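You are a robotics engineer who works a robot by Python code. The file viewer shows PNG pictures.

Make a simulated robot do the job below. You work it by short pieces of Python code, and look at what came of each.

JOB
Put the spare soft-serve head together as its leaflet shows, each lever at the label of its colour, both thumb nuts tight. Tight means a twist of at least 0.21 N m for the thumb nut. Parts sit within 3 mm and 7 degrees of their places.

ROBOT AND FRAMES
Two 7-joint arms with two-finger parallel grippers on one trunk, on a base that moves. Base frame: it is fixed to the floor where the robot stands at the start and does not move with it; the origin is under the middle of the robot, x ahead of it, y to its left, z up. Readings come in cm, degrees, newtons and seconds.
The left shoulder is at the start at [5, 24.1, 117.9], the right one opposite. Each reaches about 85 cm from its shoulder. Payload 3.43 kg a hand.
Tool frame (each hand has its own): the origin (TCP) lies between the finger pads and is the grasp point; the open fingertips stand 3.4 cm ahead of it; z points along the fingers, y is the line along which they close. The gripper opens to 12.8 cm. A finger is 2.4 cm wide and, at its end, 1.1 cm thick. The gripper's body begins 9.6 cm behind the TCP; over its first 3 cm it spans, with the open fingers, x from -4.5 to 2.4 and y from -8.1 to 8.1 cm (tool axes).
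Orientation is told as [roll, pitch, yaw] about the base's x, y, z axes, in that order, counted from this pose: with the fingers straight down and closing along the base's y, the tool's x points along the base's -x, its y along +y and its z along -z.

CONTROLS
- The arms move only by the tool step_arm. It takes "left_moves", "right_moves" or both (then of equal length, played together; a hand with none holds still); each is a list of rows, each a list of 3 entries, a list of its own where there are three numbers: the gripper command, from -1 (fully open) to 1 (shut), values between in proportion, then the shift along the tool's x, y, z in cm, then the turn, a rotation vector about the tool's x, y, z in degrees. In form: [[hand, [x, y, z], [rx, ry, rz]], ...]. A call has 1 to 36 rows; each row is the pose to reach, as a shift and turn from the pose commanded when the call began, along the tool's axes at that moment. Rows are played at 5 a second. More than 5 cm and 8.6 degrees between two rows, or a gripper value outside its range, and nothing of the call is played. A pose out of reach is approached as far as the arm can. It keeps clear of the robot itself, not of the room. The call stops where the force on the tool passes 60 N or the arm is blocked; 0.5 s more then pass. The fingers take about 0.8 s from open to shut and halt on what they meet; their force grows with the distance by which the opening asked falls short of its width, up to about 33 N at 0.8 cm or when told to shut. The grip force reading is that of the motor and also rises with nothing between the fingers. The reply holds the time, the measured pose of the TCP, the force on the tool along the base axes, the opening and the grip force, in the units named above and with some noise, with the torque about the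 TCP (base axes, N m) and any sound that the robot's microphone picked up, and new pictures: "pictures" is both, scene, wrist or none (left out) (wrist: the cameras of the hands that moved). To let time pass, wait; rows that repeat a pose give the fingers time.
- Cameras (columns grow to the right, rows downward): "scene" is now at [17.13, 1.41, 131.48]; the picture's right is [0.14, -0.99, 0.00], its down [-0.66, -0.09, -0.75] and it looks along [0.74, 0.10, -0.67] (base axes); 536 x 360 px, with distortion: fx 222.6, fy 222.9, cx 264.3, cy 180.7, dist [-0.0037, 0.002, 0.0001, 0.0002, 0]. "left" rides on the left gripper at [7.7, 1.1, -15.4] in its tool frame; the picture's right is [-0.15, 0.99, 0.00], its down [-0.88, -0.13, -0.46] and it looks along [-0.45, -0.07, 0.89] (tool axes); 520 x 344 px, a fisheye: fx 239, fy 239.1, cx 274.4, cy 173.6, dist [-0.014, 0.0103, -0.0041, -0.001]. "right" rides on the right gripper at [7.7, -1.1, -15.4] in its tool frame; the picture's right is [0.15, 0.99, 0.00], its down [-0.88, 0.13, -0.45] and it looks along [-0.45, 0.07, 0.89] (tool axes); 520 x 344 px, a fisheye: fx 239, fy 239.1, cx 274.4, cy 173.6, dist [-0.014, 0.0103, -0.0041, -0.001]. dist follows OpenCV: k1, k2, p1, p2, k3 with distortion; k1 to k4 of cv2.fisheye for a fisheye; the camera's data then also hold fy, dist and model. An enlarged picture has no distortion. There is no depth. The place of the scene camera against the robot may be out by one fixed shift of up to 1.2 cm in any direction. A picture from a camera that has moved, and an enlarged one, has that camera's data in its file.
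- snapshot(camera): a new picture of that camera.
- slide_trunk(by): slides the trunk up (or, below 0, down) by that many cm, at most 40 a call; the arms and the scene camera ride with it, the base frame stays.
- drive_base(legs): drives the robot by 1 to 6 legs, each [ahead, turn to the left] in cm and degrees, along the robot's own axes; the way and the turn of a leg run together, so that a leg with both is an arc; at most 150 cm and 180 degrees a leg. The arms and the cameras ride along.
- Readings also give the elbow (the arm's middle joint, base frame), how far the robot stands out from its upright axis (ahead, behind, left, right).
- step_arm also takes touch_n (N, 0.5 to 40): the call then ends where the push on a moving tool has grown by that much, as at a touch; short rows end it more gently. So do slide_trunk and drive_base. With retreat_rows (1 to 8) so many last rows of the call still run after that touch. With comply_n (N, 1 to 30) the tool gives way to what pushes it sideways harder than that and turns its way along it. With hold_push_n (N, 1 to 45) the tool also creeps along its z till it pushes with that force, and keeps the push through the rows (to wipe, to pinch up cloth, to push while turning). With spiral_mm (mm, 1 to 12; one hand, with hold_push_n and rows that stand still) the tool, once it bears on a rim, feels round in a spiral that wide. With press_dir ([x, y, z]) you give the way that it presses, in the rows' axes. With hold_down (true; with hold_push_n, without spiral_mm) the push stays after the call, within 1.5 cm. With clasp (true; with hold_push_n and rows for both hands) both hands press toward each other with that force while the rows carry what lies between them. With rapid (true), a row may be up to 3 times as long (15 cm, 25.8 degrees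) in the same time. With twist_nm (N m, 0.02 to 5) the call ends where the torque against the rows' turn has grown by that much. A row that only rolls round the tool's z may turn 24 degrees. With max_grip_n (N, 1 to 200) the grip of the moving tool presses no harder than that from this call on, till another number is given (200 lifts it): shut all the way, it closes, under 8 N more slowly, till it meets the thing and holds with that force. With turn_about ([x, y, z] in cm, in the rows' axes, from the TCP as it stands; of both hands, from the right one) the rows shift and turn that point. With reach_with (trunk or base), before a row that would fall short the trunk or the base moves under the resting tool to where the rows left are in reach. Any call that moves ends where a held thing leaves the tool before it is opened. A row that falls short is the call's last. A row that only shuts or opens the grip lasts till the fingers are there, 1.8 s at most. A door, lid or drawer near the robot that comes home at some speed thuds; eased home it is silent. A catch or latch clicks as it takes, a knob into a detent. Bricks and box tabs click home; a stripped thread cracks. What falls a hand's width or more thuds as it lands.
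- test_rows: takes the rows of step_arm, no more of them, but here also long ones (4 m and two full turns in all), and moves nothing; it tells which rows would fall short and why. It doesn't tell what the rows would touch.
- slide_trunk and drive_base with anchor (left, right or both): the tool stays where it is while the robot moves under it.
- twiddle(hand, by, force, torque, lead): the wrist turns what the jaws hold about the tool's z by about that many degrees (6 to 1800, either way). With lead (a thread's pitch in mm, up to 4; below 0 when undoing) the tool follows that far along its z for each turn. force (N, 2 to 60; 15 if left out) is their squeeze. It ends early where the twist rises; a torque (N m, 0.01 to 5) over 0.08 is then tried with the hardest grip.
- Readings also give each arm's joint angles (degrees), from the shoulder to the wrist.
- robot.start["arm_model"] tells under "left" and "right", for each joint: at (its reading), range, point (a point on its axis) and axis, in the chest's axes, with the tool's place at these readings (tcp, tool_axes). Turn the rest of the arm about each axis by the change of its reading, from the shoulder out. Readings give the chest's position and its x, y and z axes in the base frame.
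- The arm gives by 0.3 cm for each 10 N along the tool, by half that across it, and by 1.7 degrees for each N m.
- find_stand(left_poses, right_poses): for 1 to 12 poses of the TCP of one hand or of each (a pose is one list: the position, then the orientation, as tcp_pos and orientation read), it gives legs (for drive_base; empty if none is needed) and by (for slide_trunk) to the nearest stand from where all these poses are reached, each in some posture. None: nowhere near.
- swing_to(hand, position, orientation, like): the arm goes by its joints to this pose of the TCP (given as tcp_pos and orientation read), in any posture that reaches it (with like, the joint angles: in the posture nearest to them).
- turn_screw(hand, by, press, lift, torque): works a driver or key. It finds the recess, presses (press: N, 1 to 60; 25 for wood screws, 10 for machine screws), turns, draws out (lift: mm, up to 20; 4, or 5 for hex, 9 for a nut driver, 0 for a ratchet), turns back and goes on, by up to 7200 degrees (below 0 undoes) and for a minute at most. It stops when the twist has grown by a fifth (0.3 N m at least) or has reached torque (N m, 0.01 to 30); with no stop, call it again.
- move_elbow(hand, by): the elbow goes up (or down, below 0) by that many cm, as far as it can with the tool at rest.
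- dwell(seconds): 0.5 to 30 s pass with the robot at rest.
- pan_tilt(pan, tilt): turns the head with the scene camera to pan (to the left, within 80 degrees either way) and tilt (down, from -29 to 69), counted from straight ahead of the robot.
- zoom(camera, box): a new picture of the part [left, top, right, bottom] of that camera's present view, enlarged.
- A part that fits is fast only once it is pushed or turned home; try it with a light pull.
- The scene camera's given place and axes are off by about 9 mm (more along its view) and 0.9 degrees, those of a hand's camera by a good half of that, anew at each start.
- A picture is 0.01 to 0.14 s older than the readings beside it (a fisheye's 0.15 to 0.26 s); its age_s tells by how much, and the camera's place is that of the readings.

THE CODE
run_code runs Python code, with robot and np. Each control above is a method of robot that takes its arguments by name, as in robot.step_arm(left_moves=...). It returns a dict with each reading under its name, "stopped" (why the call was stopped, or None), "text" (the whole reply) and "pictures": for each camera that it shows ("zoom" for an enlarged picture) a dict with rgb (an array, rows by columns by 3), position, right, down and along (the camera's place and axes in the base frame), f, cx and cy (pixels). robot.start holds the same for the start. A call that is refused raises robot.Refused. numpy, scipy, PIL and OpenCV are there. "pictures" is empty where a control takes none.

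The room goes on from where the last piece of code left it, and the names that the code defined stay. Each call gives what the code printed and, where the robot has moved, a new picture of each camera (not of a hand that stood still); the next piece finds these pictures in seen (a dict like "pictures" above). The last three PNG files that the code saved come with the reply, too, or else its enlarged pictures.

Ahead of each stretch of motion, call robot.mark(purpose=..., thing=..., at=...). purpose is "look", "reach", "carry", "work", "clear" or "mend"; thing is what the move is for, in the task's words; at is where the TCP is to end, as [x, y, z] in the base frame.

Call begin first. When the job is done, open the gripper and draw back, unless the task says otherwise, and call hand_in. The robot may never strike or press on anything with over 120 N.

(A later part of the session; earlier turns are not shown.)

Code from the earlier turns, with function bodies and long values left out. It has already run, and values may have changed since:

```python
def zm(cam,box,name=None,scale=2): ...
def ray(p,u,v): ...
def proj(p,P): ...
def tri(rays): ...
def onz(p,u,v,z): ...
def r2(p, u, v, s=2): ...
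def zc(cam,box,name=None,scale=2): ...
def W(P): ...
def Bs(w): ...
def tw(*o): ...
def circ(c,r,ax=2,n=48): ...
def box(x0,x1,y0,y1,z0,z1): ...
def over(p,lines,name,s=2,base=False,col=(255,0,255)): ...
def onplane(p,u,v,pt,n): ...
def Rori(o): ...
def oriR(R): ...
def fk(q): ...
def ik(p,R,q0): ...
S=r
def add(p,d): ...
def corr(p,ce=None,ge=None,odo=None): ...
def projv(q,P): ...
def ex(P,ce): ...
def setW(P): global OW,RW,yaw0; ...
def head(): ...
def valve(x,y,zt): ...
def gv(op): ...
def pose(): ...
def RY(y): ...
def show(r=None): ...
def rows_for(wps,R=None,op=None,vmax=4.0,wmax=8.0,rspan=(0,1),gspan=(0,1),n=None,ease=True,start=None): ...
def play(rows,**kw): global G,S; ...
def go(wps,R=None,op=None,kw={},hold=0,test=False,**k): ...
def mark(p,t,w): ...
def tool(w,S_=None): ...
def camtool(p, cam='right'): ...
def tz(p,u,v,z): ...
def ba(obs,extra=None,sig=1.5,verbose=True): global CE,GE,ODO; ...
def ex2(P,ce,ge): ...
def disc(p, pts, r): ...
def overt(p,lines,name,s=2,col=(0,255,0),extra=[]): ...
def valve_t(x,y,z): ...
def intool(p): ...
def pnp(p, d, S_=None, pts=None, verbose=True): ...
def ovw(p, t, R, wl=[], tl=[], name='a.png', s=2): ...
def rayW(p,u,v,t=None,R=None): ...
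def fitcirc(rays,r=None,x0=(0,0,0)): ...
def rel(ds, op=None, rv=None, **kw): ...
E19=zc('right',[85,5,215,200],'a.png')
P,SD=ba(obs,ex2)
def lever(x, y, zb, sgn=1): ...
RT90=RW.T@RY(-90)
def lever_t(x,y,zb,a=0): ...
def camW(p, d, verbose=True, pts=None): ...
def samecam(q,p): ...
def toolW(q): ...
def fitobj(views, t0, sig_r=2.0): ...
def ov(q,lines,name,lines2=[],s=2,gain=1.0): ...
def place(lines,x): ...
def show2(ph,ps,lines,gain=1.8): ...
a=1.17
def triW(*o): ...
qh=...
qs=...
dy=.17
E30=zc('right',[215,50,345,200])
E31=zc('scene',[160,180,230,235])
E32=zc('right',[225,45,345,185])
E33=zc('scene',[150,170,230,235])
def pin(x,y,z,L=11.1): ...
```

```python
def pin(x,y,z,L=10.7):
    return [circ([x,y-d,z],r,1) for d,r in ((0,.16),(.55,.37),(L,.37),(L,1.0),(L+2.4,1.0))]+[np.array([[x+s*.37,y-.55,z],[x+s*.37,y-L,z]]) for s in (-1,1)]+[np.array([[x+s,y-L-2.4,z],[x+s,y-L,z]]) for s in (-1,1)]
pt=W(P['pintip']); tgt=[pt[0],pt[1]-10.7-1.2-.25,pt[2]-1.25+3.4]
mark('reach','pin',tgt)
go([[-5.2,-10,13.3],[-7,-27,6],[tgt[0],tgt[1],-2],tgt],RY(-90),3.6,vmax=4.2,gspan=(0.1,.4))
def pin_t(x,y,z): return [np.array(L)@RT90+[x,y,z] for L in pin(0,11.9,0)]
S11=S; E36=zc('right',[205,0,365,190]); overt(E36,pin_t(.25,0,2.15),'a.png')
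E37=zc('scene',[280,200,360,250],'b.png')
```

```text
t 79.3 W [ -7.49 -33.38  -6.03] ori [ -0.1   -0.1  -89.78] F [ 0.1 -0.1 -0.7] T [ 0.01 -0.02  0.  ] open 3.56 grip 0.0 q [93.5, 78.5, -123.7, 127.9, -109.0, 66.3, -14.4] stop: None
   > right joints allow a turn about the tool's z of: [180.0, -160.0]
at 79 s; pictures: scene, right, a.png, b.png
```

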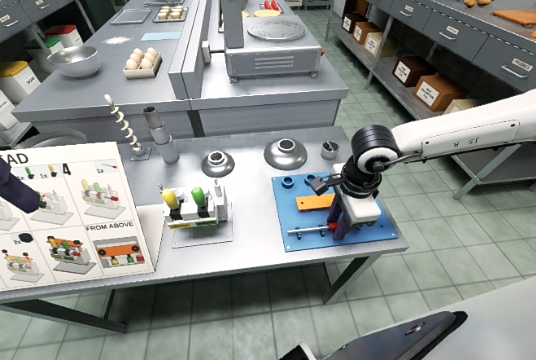

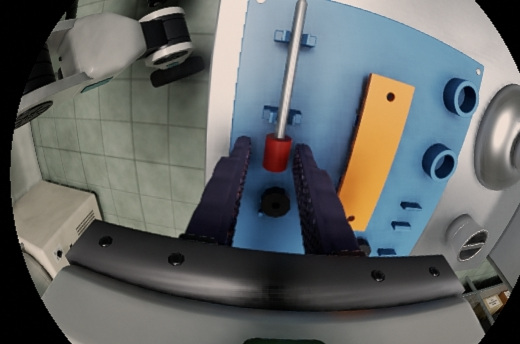

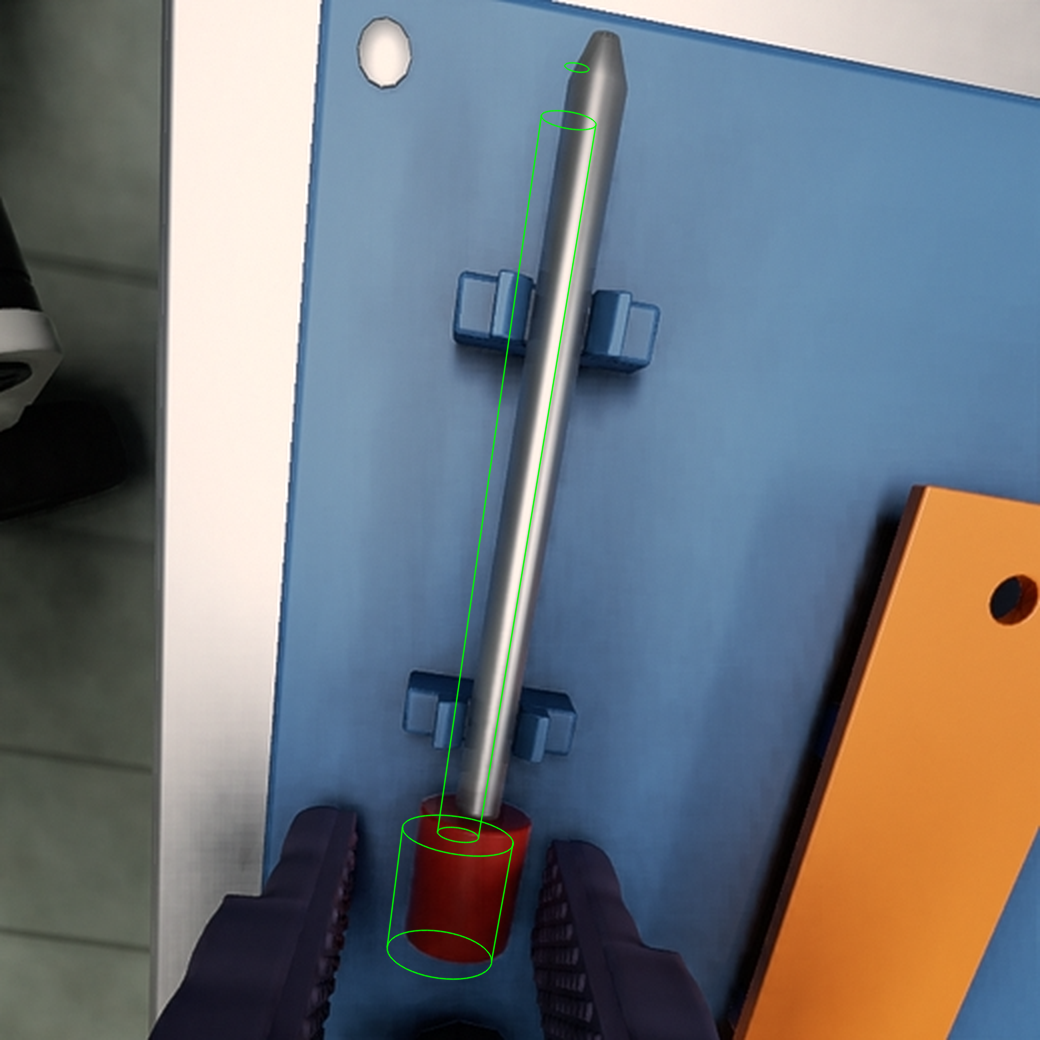

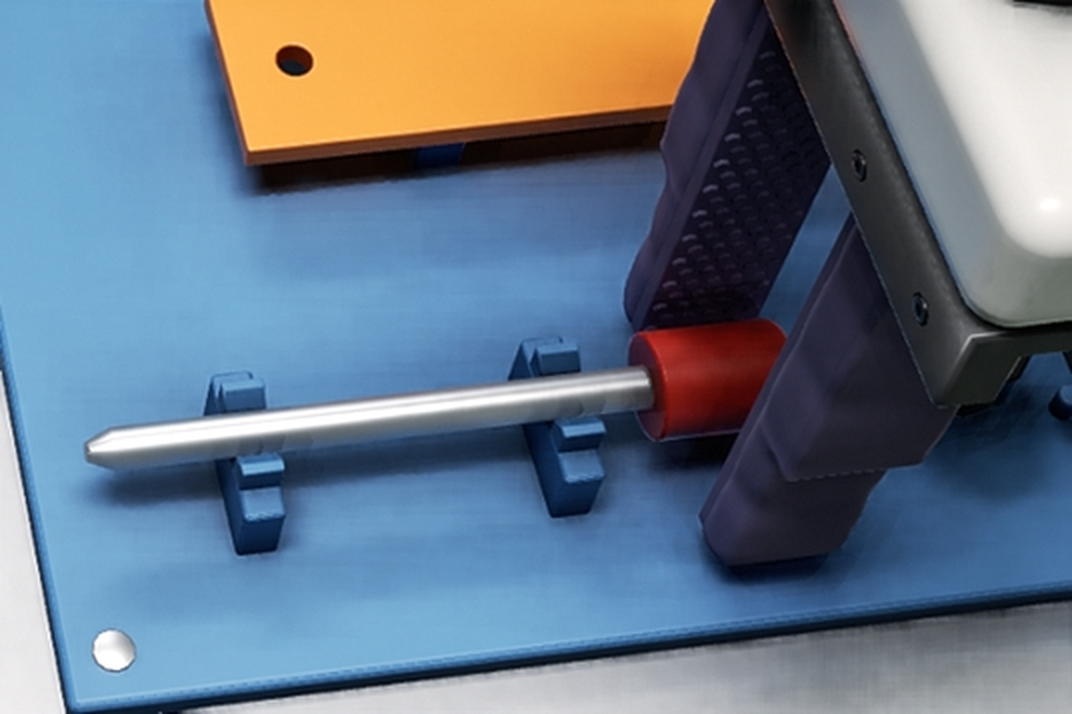

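```python
qh=camW(E36,dict(tFL=(385,52),barFL=(925,486),barL=(1014,600),pintip=(605,34)))
t,R=toolW(qh); print(t.round(2),oriR(R).round(2))
qs=camW(E37,dict(tFL=(114,650),barFL=(246,154),barL=(294,61),pintip=(89,453)))
print(triW((qh,605,34),(qs,89,453)),triW((qh,479,813),(qs,646,388)))
for z in (2.0,2.15,2.3): print(z,tz(E36,605,34,z).round(2),tz(E36,479,813,z).round(2),tz(E36,421,808,z).round(2),tz(E36,531,822,z).round(2),tz(E36,407,925,z).round(2),tz(E36,509,940,z).round(2))
```

```text
right dx [-0.06 -0.2  -0.03 -0.02  0.06  0.07] res [2.0, 2.0, 1.0, 2.0]
[ -7.61 -33.61  -5.99] [ -0.16  -0.17 -89.74]
scene dx [ 0.01  0.01  0.1  -0.01 -0.02 -0.05] res [1.0, 2.0, 1.0, 2.0]
(array([ -7.39, -21.1 ,  -8.16]), [0.02, 0.02]) (array([ -7.28, -31.83,  -8.44]), [0.01, 0.01])
2.0 [12.48  0.29  2.  ] [1.95 0.31 2.  ] [ 1.89 -0.71  2.  ] [1.91 1.24 2.  ] [-0.38 -0.68  2.  ] [-0.42  1.25  2.  ]
2.15 [12.53  0.3   2.15] [1.9  0.32 2.15] [ 1.84 -0.71  2.15] [1.86 1.26 2.15] [-0.45 -0.68  2.15] [-0.49  1.27  2.15]
2.3 [12.57  0.31  2.3 ] [1.85 0.33 2.3 ] [ 1.79 -0.71  2.3 ] [1.81 1.28 2.3 ] [-0.52 -0.67  2.3 ] [-0.56  1.29  2.3 ]
at 79 s; pictures: none, as the robot has not moved
```

```python
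mark('reach','pin',[-7.36,-33.2,-6.1])
sh=[.45,.3,.08]
play([[gv(3.2),[.3,.2,.05],[0,0,0]],[gv(2.6),sh,[0,0,0]],[gv(2.2),sh,[0,0,0]],[1,sh,[0,0,0]],[1,sh,[0,0,0]],[1,sh,[0,0,0]]])
E38=zc('right',[205,0,365,190]); overt(E38,pin_t(.2,0,2.12),'a.png')
mark('carry','pin',[-7.36,-33.2,-4.1])
play([[1,[0,0,-z],[0,0,0]] for z in (.4,1.0,1.6,2.0)])
E39=zc('right',[205,0,365,190]); overt(E39,pin_t(.2,0,2.12),'b.png')
```

```text
t 80.8 W [ -7.13 -33.05  -6.  ] ori [ -0.1   -0.1  -89.78] F [-0.4 -0.7 -0.4] T [ 0.03  0.03 -0.02] open 1.85 grip 33.0 q [93.2, 77.2, -123.4, 127.2, -108.7, 66.0, -13.8] stop: None
   > right joints allow a turn about the tool's z of: [180.0, -160.0]
t 82.1 W [ -7.15 -32.77  -4.13] ori [  0.    -0.1  -89.78] F [ 0.6 -0.4 -0.8] T [-0.01 -0.02  0.  ] open 1.85 grip 32.7 q [95.4, 78.9, -121.3, 129.0, -106.1, 69.5, -14.9] stop: None
   > right joints allow a turn about the tool's z of: [180.0, -160.0]
at 82 s; pictures: scene, right, a.png, b.png
```

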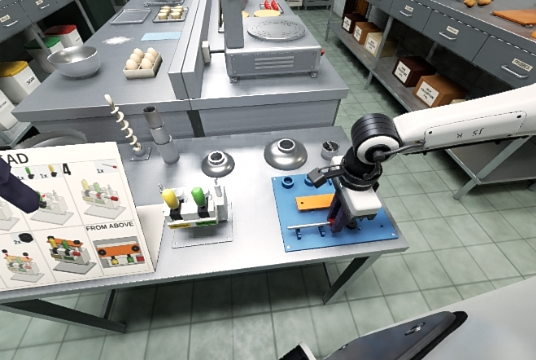

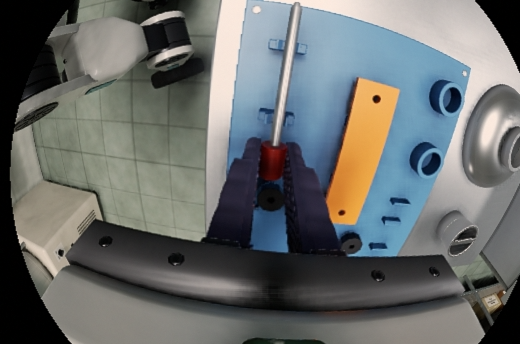

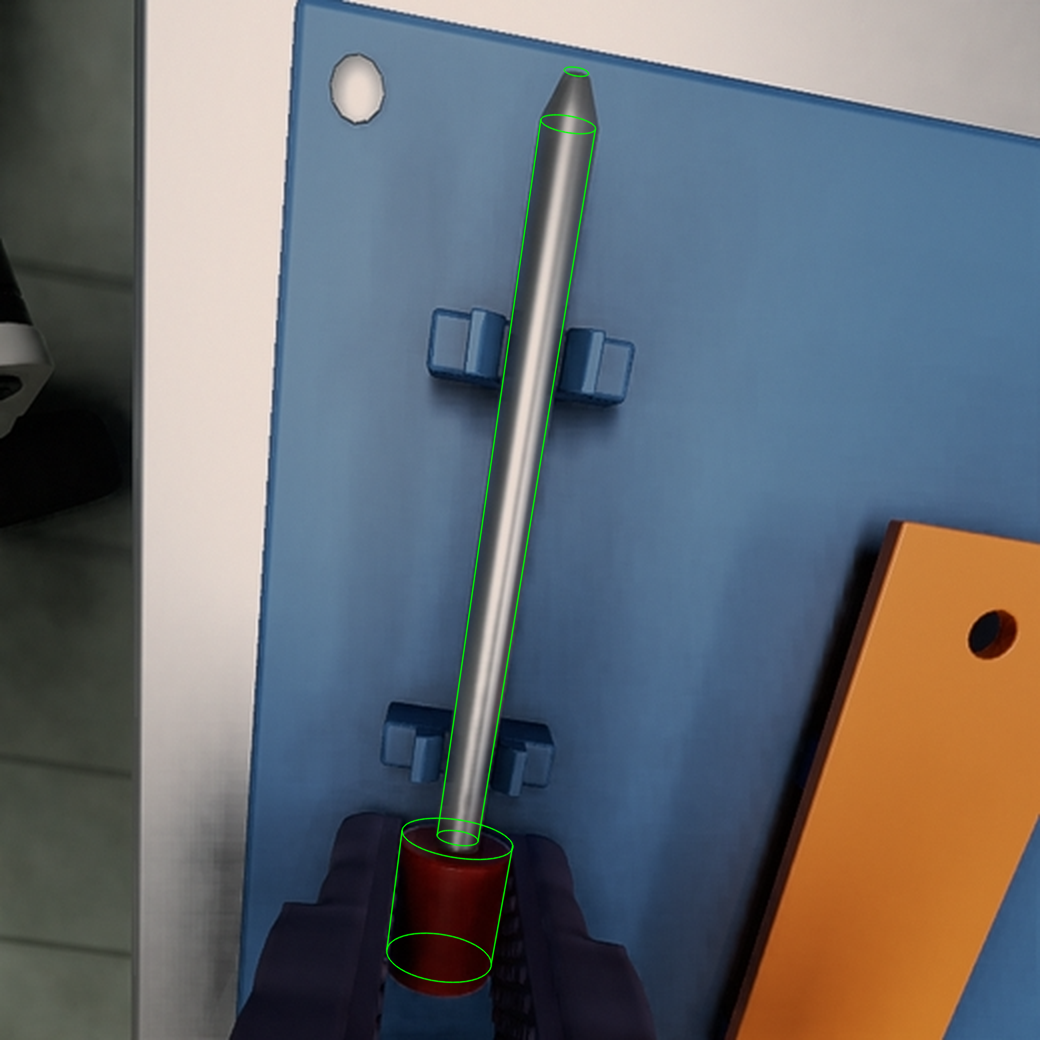

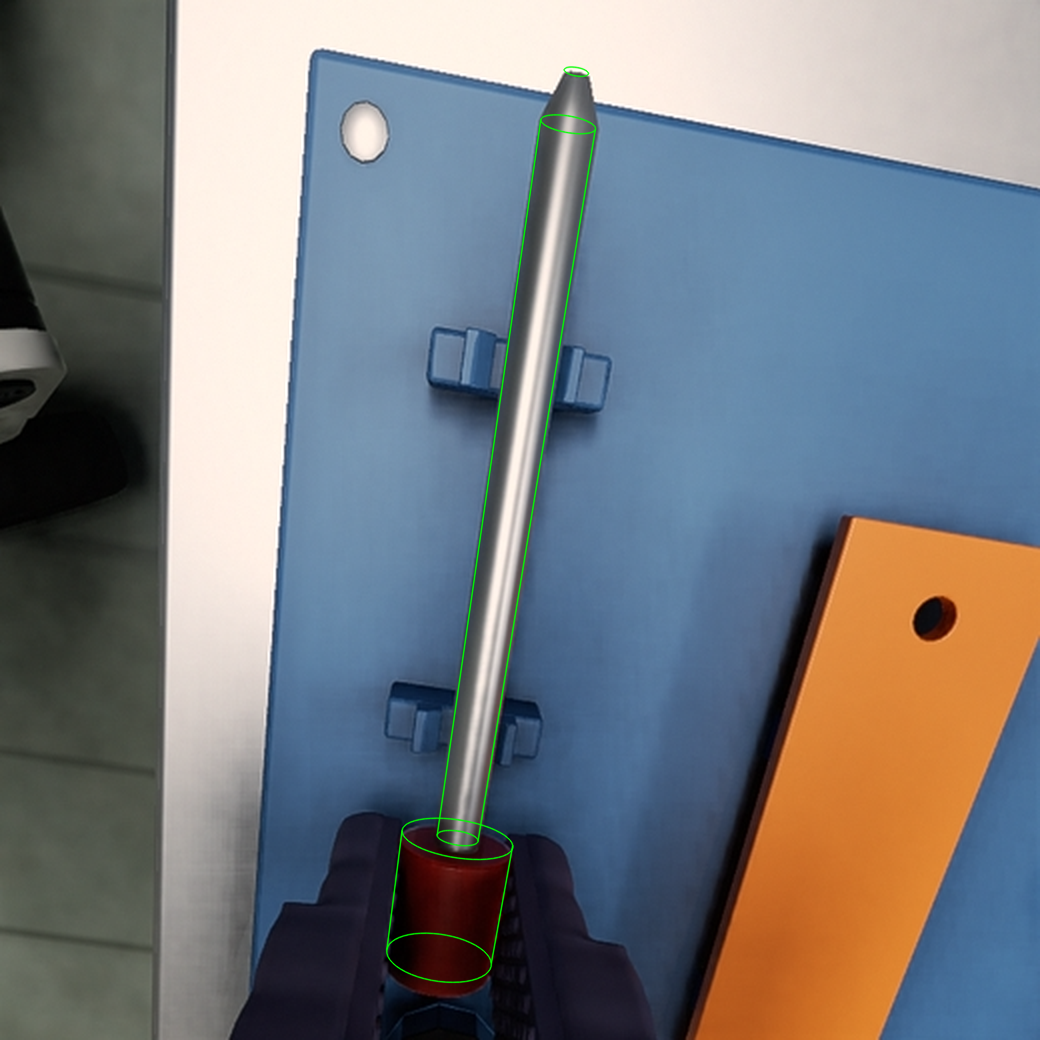

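```python
tgt=[-4.5,-18.1,3.75]
mark('carry','pin',tgt)
go([[-6.6,-30.5,-0.5],[-4.7,-22.5,3.6],tgt],RY(-90),vmax=2.4)
E40=zc('right',[215,0,365,150]); E41=zc('scene',[185,180,275,240]); show2(E40,E41,[],gain=1.3)
E42=zc('scene',[200,190,240,220],'c.png')
```

```text
t 84.4 W [ -4.44 -18.19   3.83] ori [ -0.2    0.2  -90.28] F [ 0.4  0.2 -0.8] T [-0.01  0.    0.  ] open 1.85 grip 33.0 q [102.0, 50.5, -110.4, 118.8, -88.4, 76.4, -0.2] stop: None
   > right joints allow a turn about the tool's z of: [170.0, -170.0]
at 84 s; pictures: scene, right, a.png, b.png, c.png
```

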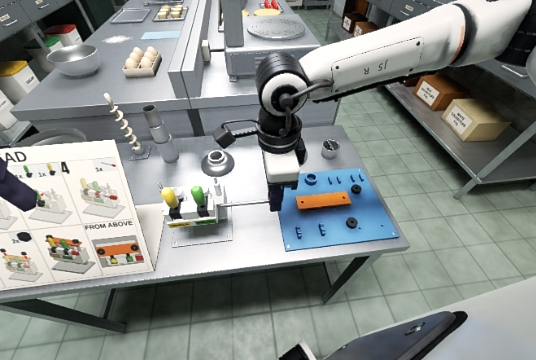

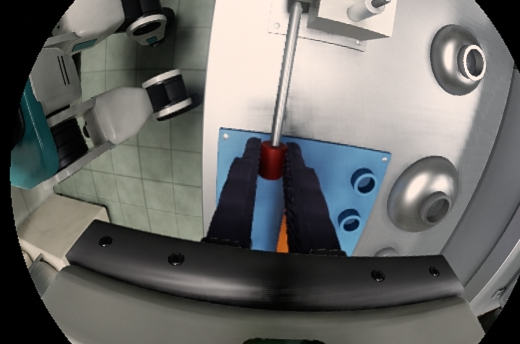

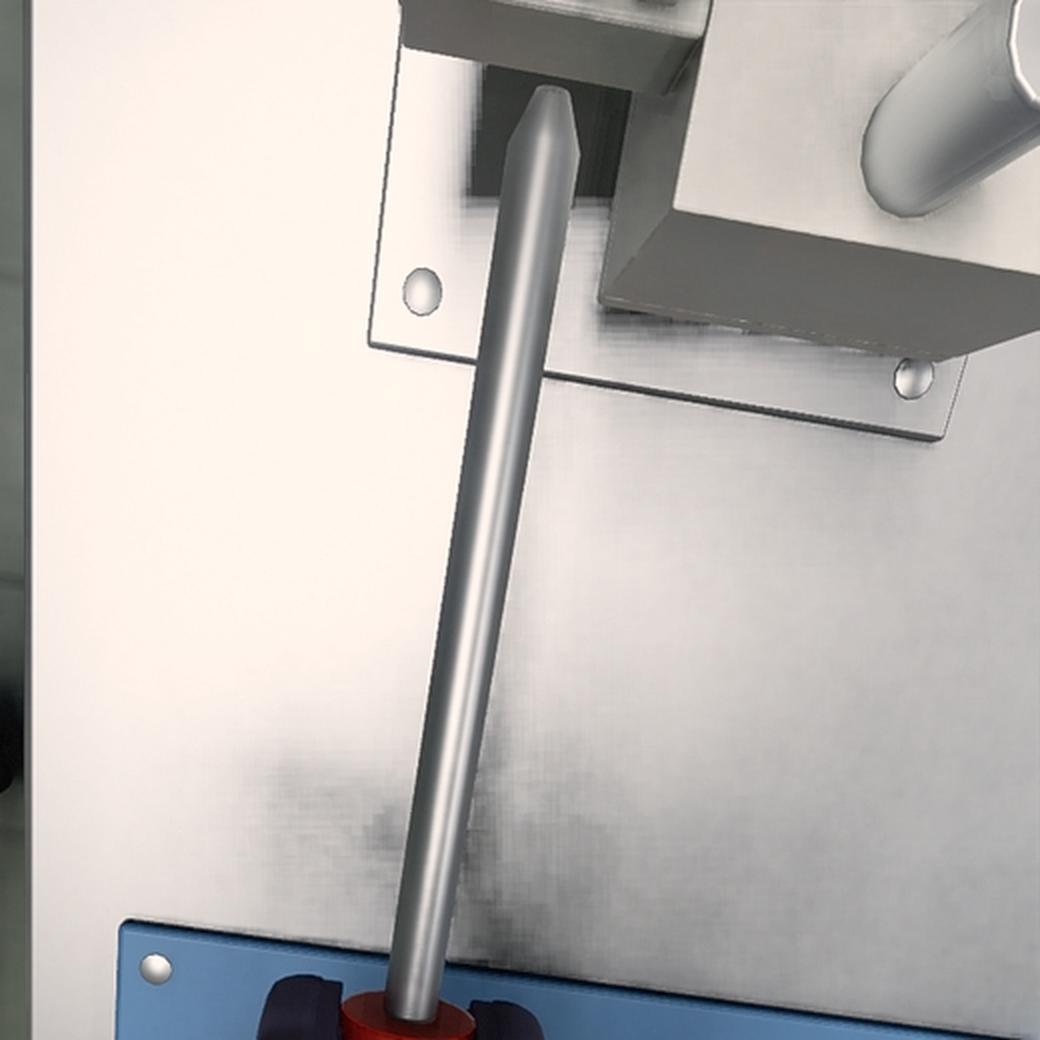

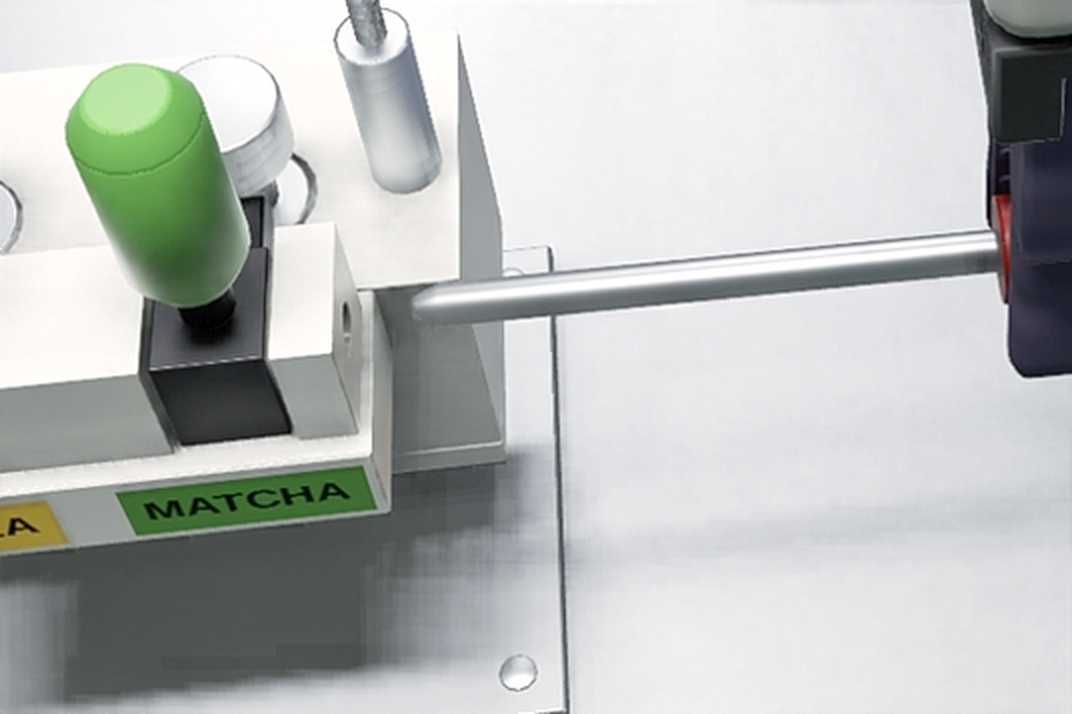

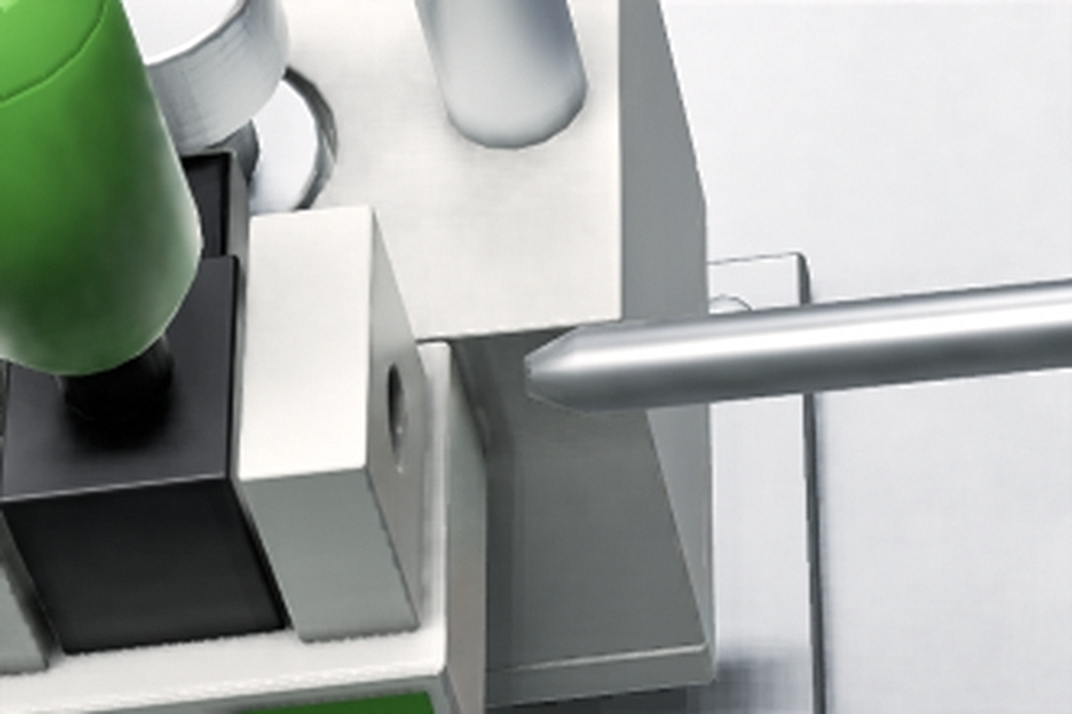

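```python
qh=camW(E40,dict(bsFR=(422,292),bsBR=(913,378),bodyFR=(673,208),tFL=(156,968)))
qs=camW(E41,dict(rFRt=(331,354),rFLt=(267,359),rBRt=(335,223),rFRb=(358,432),bodyFR=(460,279),bodyBR=(457,33),bsFR=(518,673),midFRt=(139,374)))
qs2=samecam(qs,E42)
t,R=toolW(qh); print(t.round(2),oriR(R).round(2))
print('tip',triW((qh,553,90),(qs2,527,377)),triW((qh,553,90),(qs,413,306)),'root',triW((qh,411,1015),(qs,1000,250)))
o,d=r2(qs2,399,418); print('hole',o+d*(-5.0-o[1])/d[1], [W(P[k]).round(2) for k in ('holeR','holeM','holeL')])
print('model tip',t+R@[12.1,0,2.12],t+R@[1.25,0,2.12])
```

```text
right dx [-0.21 -0.23 -0.1  -0.15 -0.04  0.12] res [1.0, 0.0, 1.0, 1.0]
scene dx [-0.04 -0.11  0.07  0.04 -0.05  0.06] res [1.0, 3.0, 0.0, 1.0, 2.0, 2.0, 1.0, 1.0]
[ -4.67 -18.42   3.73] [ -0.1    0.1  -90.28]
tip (array([-4.59, -6.32,  1.77]), [0.07, 0.07]) (array([-4.6 , -6.34,  1.84]), [0.07, 0.07]) root (array([ -4.67, -17.02,   1.85]), [0.07, 0.07])
hole [-4.48533378 -5.          1.21286809] [array([-4.62, -5.05,  1.55]), array([-4.63, -1.72,  1.5 ]), array([-4.64,  3.9 ,  1.53])]
model tip [-4.609576   -6.31643408  1.62678048] [ -4.6629699  -17.16628705   1.60834985]
at 84 s; pictures: none, as the robot has not moved
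```

```python
qs2=camW(E42,dict(rFRt=(365,467),rFLt=(237,480),rBRt=(371,206),rBLt=(250,218),rFRb=(419,629),bodyFR=(619,320)))
hl=box(-6.02,-3.25,-5.0,-3.95,.1,2.78)+[circ([-4.63,-5.0,1.52],.47,1),np.array([[-4.63,-5,1.52],[-4.63,-17,1.52]])]
ov(qs2,hl,'a.png',gain=1.3)
E43=zc('right',[260,0,340,50]); qh2=samecam(qh,E43)
ov(qh2,hl+box(-2.81,3.37,-6.82,6.82,0,0)+[circ([0,-5.83,0],.7)],'b.png',gain=1.5)
print(triW((qh,553,90),(qs2,527,377)))
```

```text
scene dx [ 0.07 -0.04 -0.14  0.02 -0.07  0.01] res [2.0, 3.0, 2.0, 1.0, 2.0, 0.0]
(array([-4.59, -6.32,  1.76]), [0.07, 0.07])
at 84 s; pictures: a.png, b.png
```

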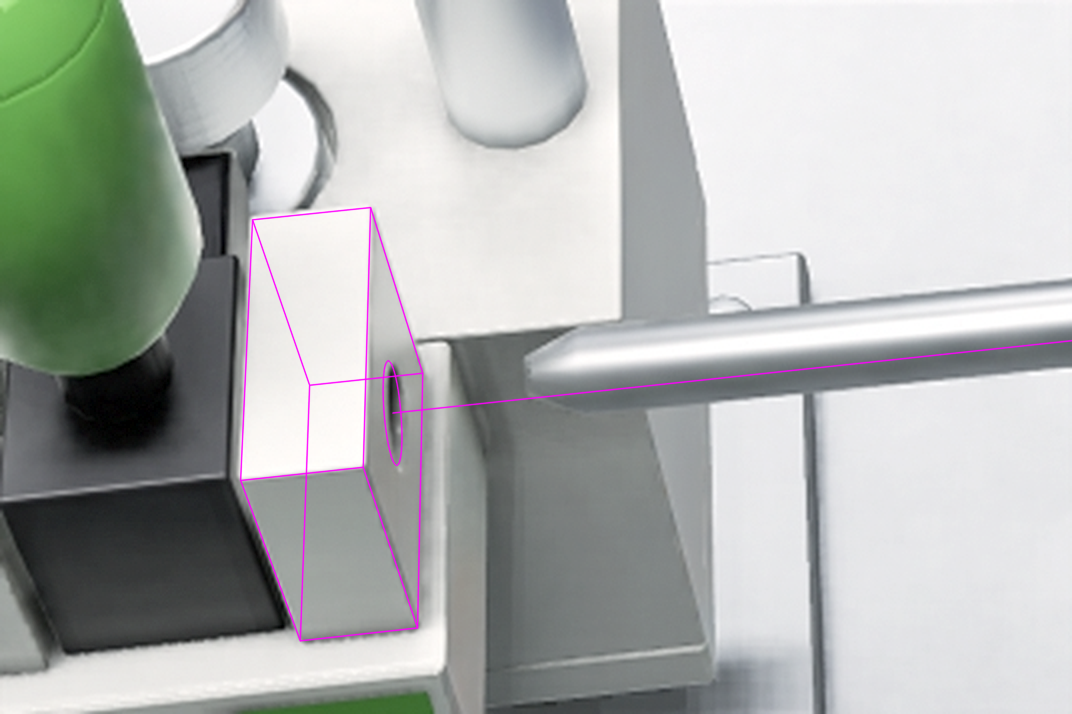

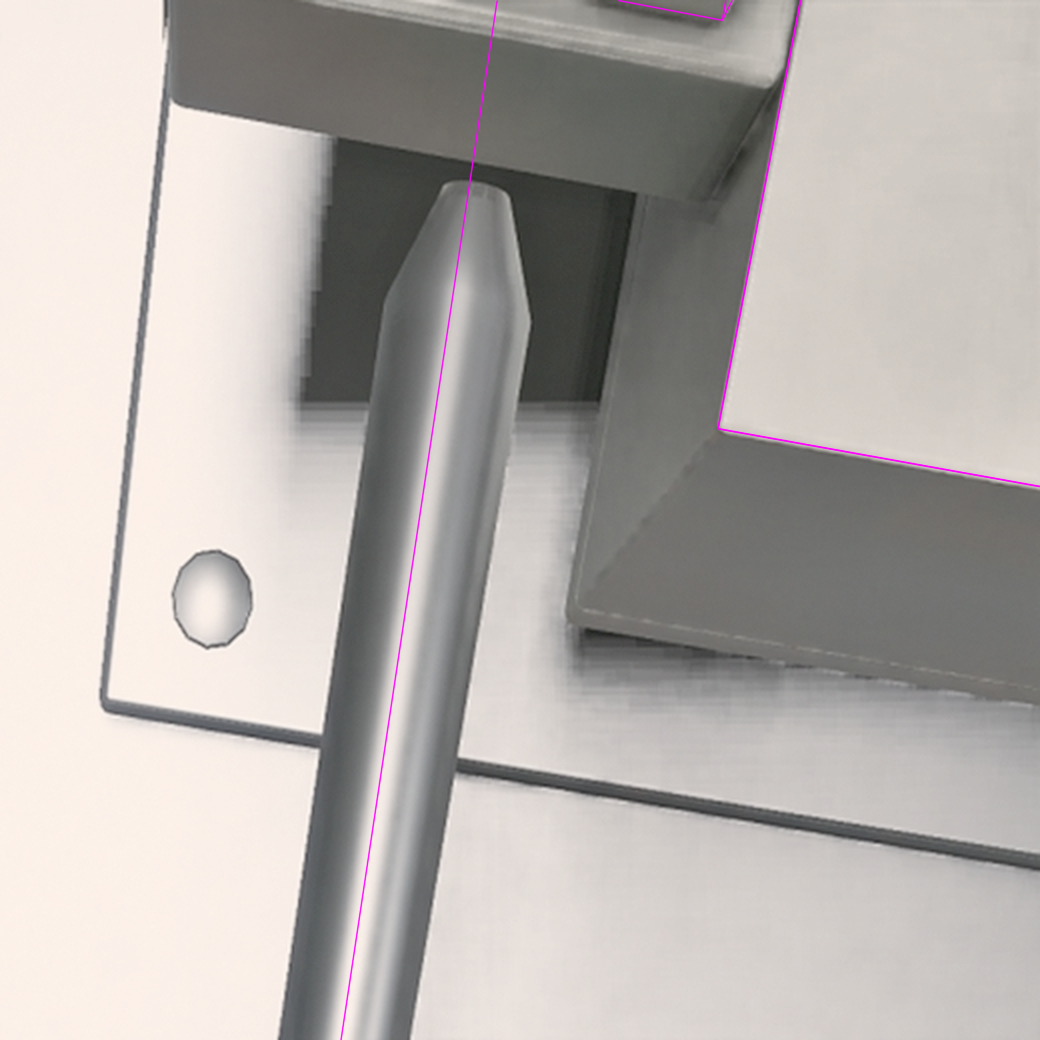

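```python
mark('work','pin',[-4.6,-6.3,3.45])
ys=[.15,.45,.85,1.25,1.65,2.05,2.5,3.0,3.5,4.0,4.5,5.0,5.5,6.0,6.5,7.0,7.5,8,8.5,9,9.5,10,10.5,11,11.4,11.7]
ds=[[.035,y,-.3*min(1,(i+1)/2)] for i,y in enumerate(ys)]
rel(ds,rv=[0,0,.35],touch_n=6)
E44=zc('right',[215,20,365,190]); E45=zc('scene',[150,180,275,240]); show2(E44,E45,[],gain=1.3)
```

```text
t 90.1 W [-4.39 -6.64  3.53] ori [ -0.2    0.3  -89.78] F [ 0.1 -0.  -0.6] T [-0.02 -0.03 -0.01] open 1.85 grip 32.4 q [98.3, 28.6, -106.8, 102.5, -85.4, 75.7, 4.7] stop: None
   > right joints allow a turn about the tool's z of: [170.0, -170.0]
at 90 s; pictures: scene, right, a.png, b.png
```

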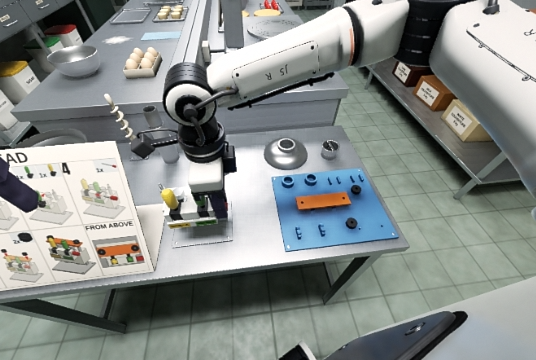

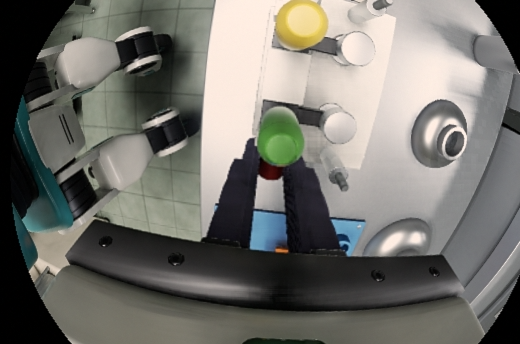

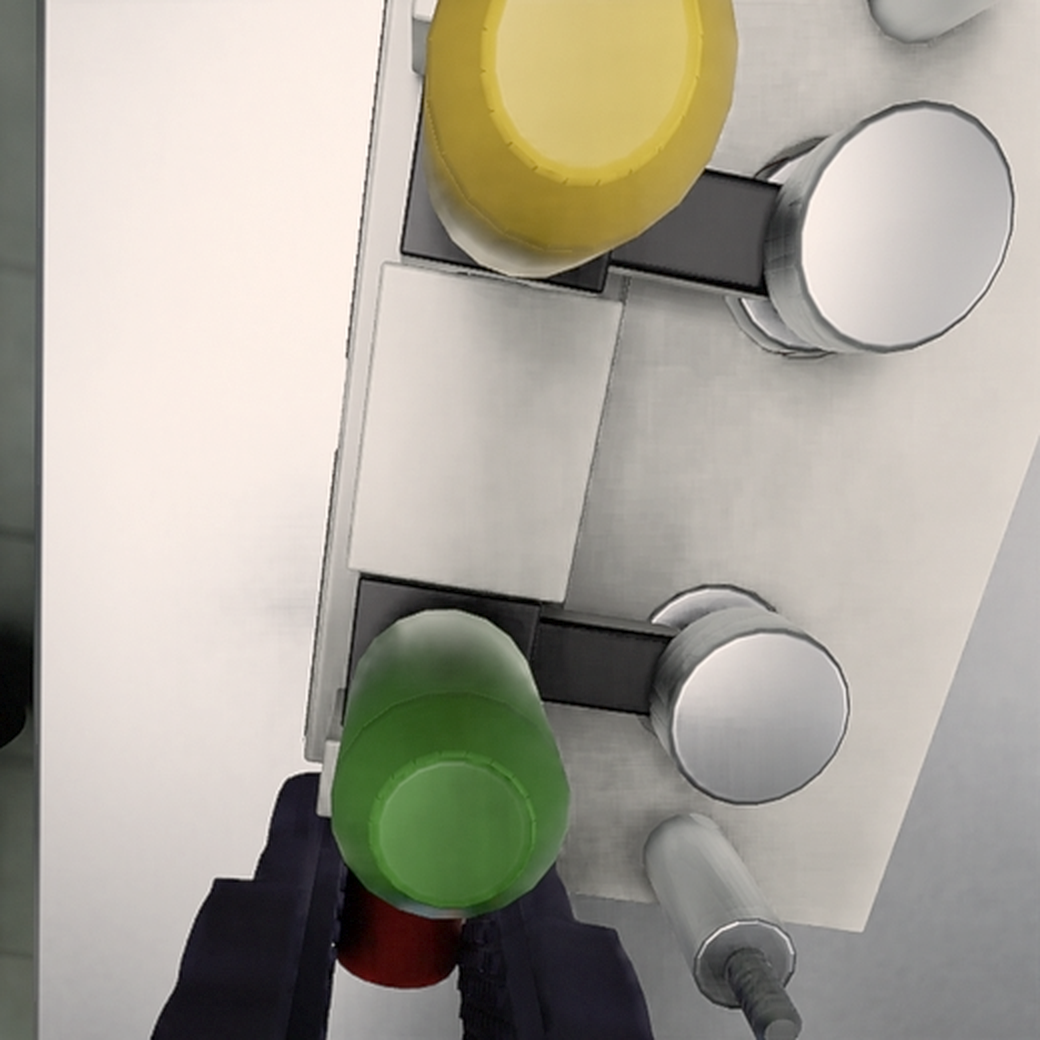

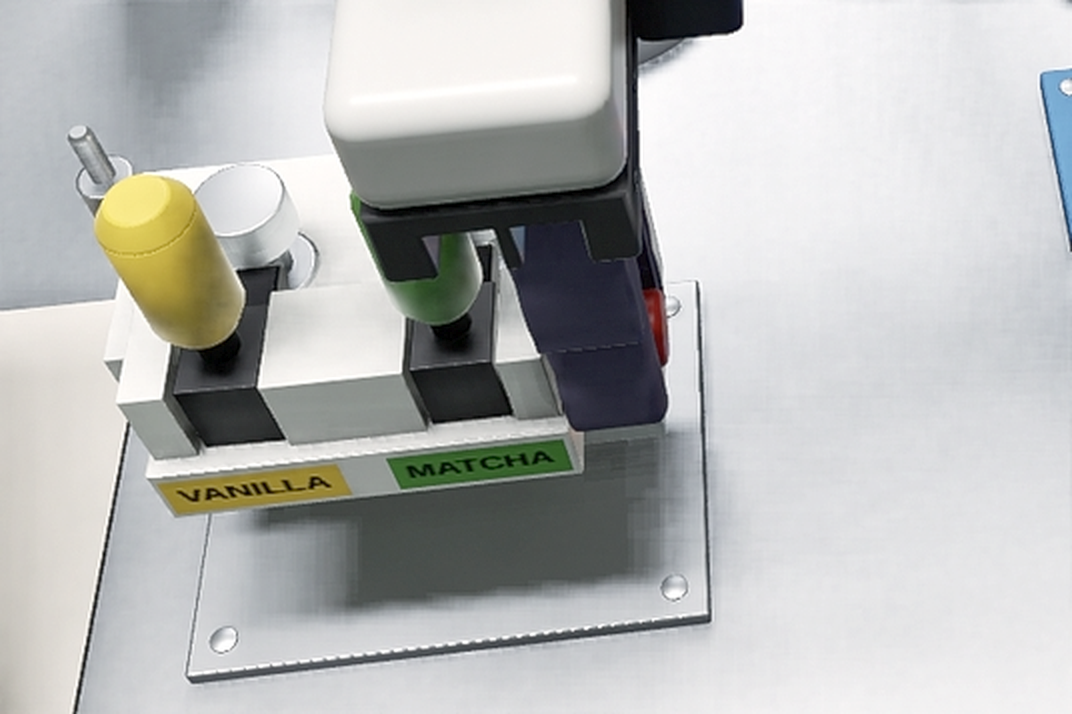

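```python
mark('work','pin',[-4.6,-6.2,3.45])
rel([[0,y,0] for y in (.15,.3,.42,.54,.66,.78,.9)],touch_n=6)
E46=zc('left',[135,120,225,200],'c.png')
E44=zc('right',[215,0,365,190]); E45=zc('scene',[150,180,240,240]); show2(E44,E45,[],gain=1.3)
```

```text
t 91.5 W [-4.48 -6.36  3.58] ori [ -0.1   -0.3  -89.88] F [ 0.3 -1.3 -1.1] T [-0.   -0.01  0.03] open 1.85 grip 32.7 q [98.2, 27.9, -106.8, 101.9, -85.3, 76.1, 4.8] stop: stopped in row 4 (right hand): the force on the tool changed by as much as was asked; the commanded pose now lies on the row's line, as far along as the tool got
   > right joints allow a turn about the tool's z of: [170.0, -170.0]
   > stopped in row 4 (right hand): the force on the tool changed by as much as was asked; the commanded pose now lies on the row's line, as far along as the tool got
at 92 s; pictures: scene, c.png, a.png, b.png
```

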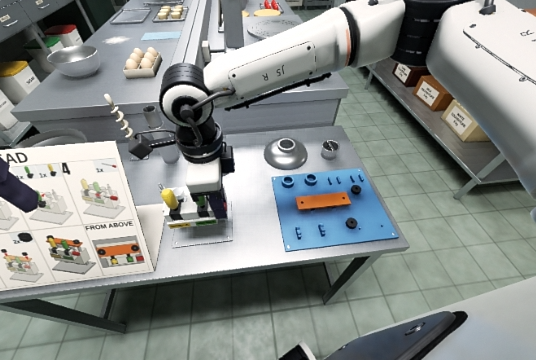

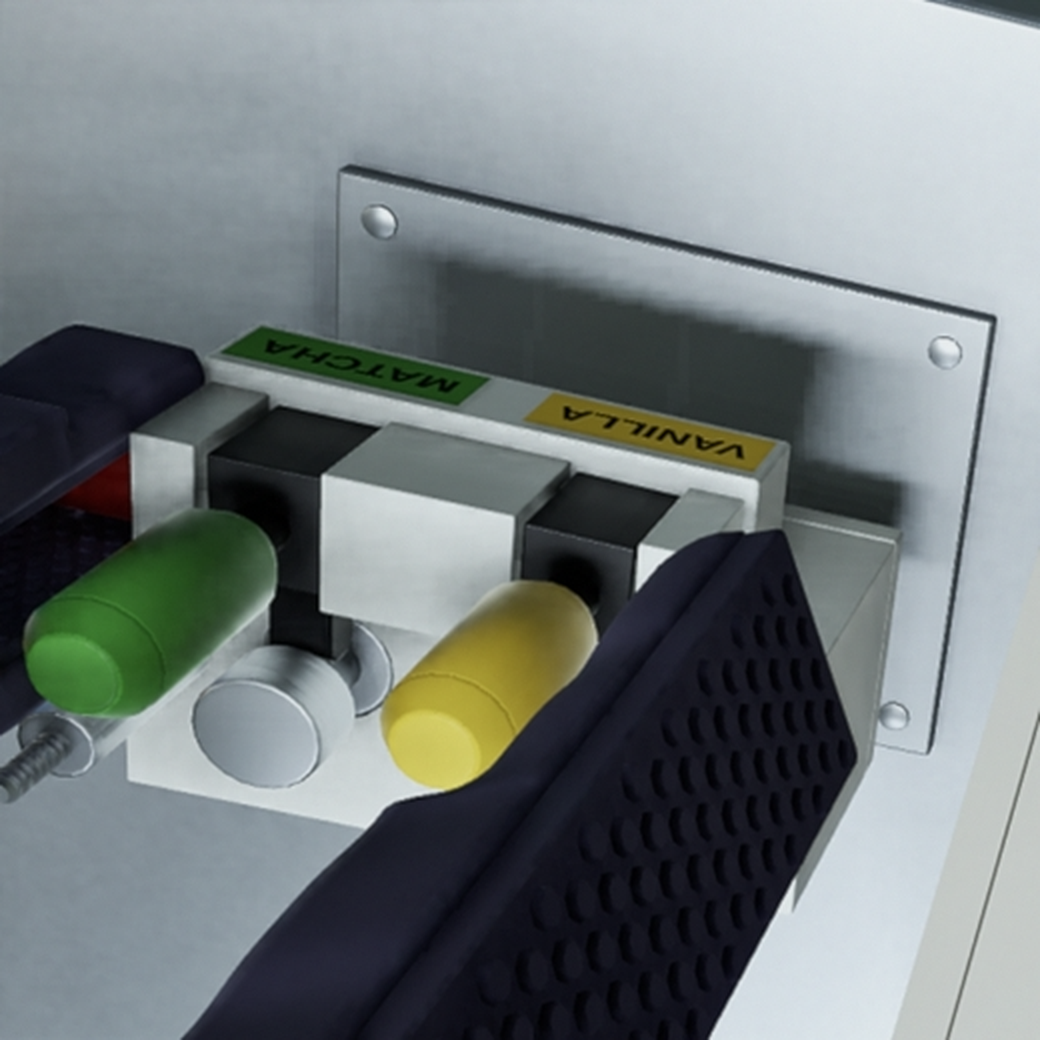

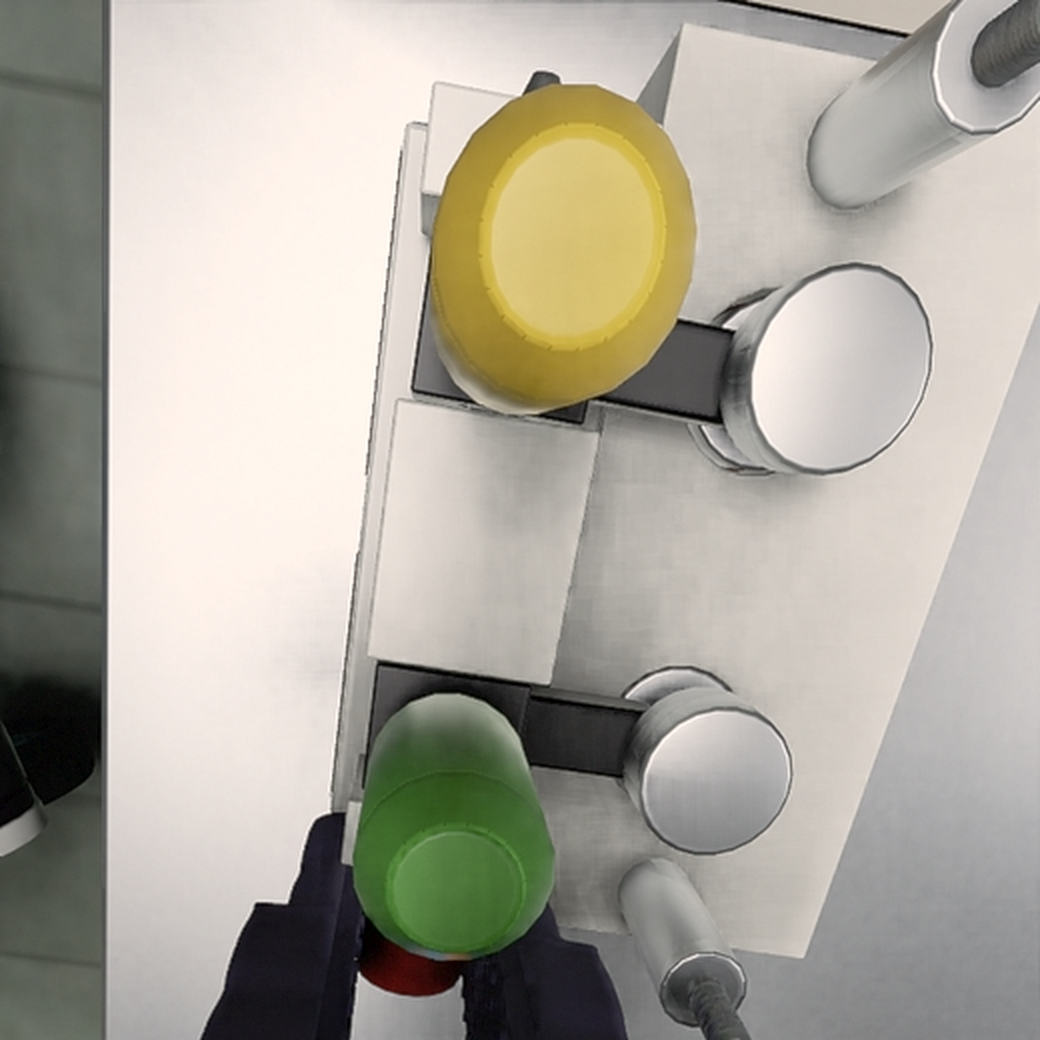

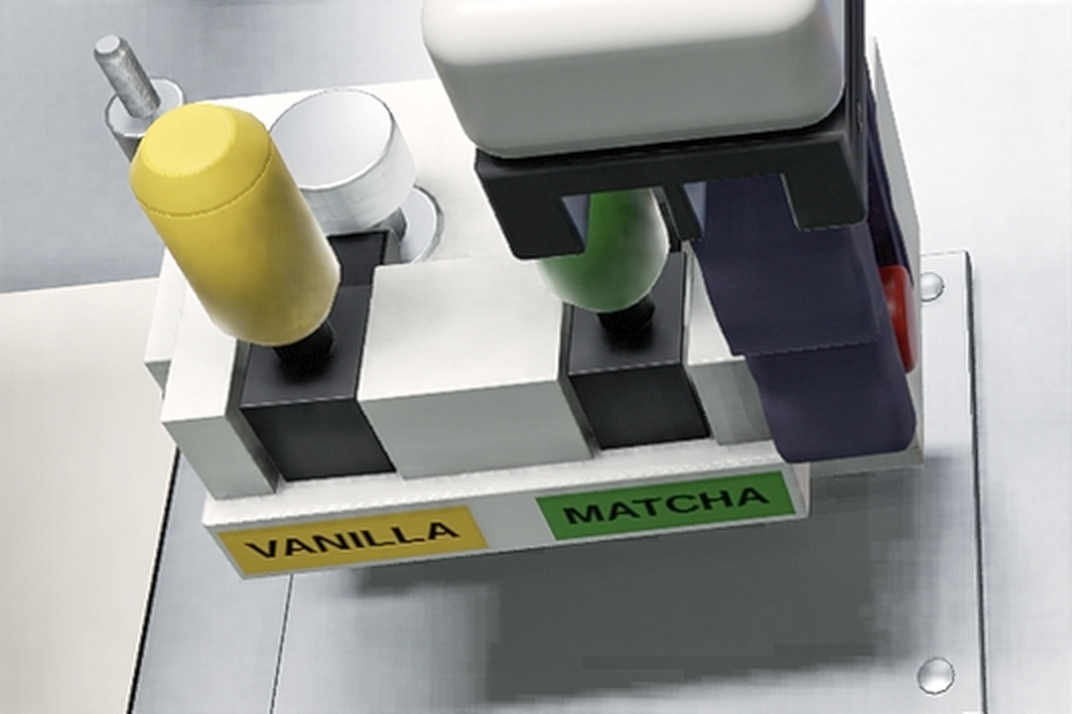

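```python
mark('clear','pin',[-4.5,-6.6,7])
rel([[0,0,0],[0,0,0],[0,0,0],[0,-.1,.3],[0,-.25,1.2],[0,-.4,2.4],[0,-.8,3.4]],op=2.6)
bc=(W(P['barL'])+W(P['barR']))/2; tgt=[bc[0]+.05,bc[1]+.1,bc[2]-1.5+3.4]
mark('reach','bar',tgt)
go([[-4.2,-12,7.6],[-0.5,-28,3],[tgt[0],tgt[1],-2.6],tgt],RY(-90),5.8,vmax=4.0,gspan=(0.2,.45))
def bar(x,y,zt): return box(x-2,x+2,y-7.23,y+7.23,zt,zt)[:1]+[circ([x,y+s*5.835,zt],.37) for s in (-1,1)]
def bar_t(x,y,z): return [np.array(L)@RT90+[x,y,z] for L in bar(0,0,0)]
S12=S; E47=zc('right',[200,30,350,240]); overt(E47,bar_t(0,0,1.9),'a.png')
E48=zc('scene',[150,175,240,240],'b.png')
```

```text
t 93.6 W [-4.38 -7.11  6.75] ori [ -0.1   -0.2  -89.88] F [-0.1  0.2 -0.3] T [-0.01  0.02  0.  ] open 2.55 grip 0.0 q [101.4, 29.8, -104.5, 103.6, -82.2, 79.4, 4.3] stop: None
   > right joints allow a turn about the tool's z of: [170.0, -170.0]
t 96.6 W [  0.68 -32.58  -6.35] ori [ -0.2    0.   -89.78] F [ 0.1 -0.6  0.3] T [-0.01  0.01 -0.03] open 5.76 grip 0.0 q [89.6, 70.4, -116.1, 110.5, -100.0, 65.3, -25.3] stop: None
   > right joints allow a turn about the tool's z of: [190.0, -140.0]
at 97 s; pictures: scene, right, a.png, b.png
```

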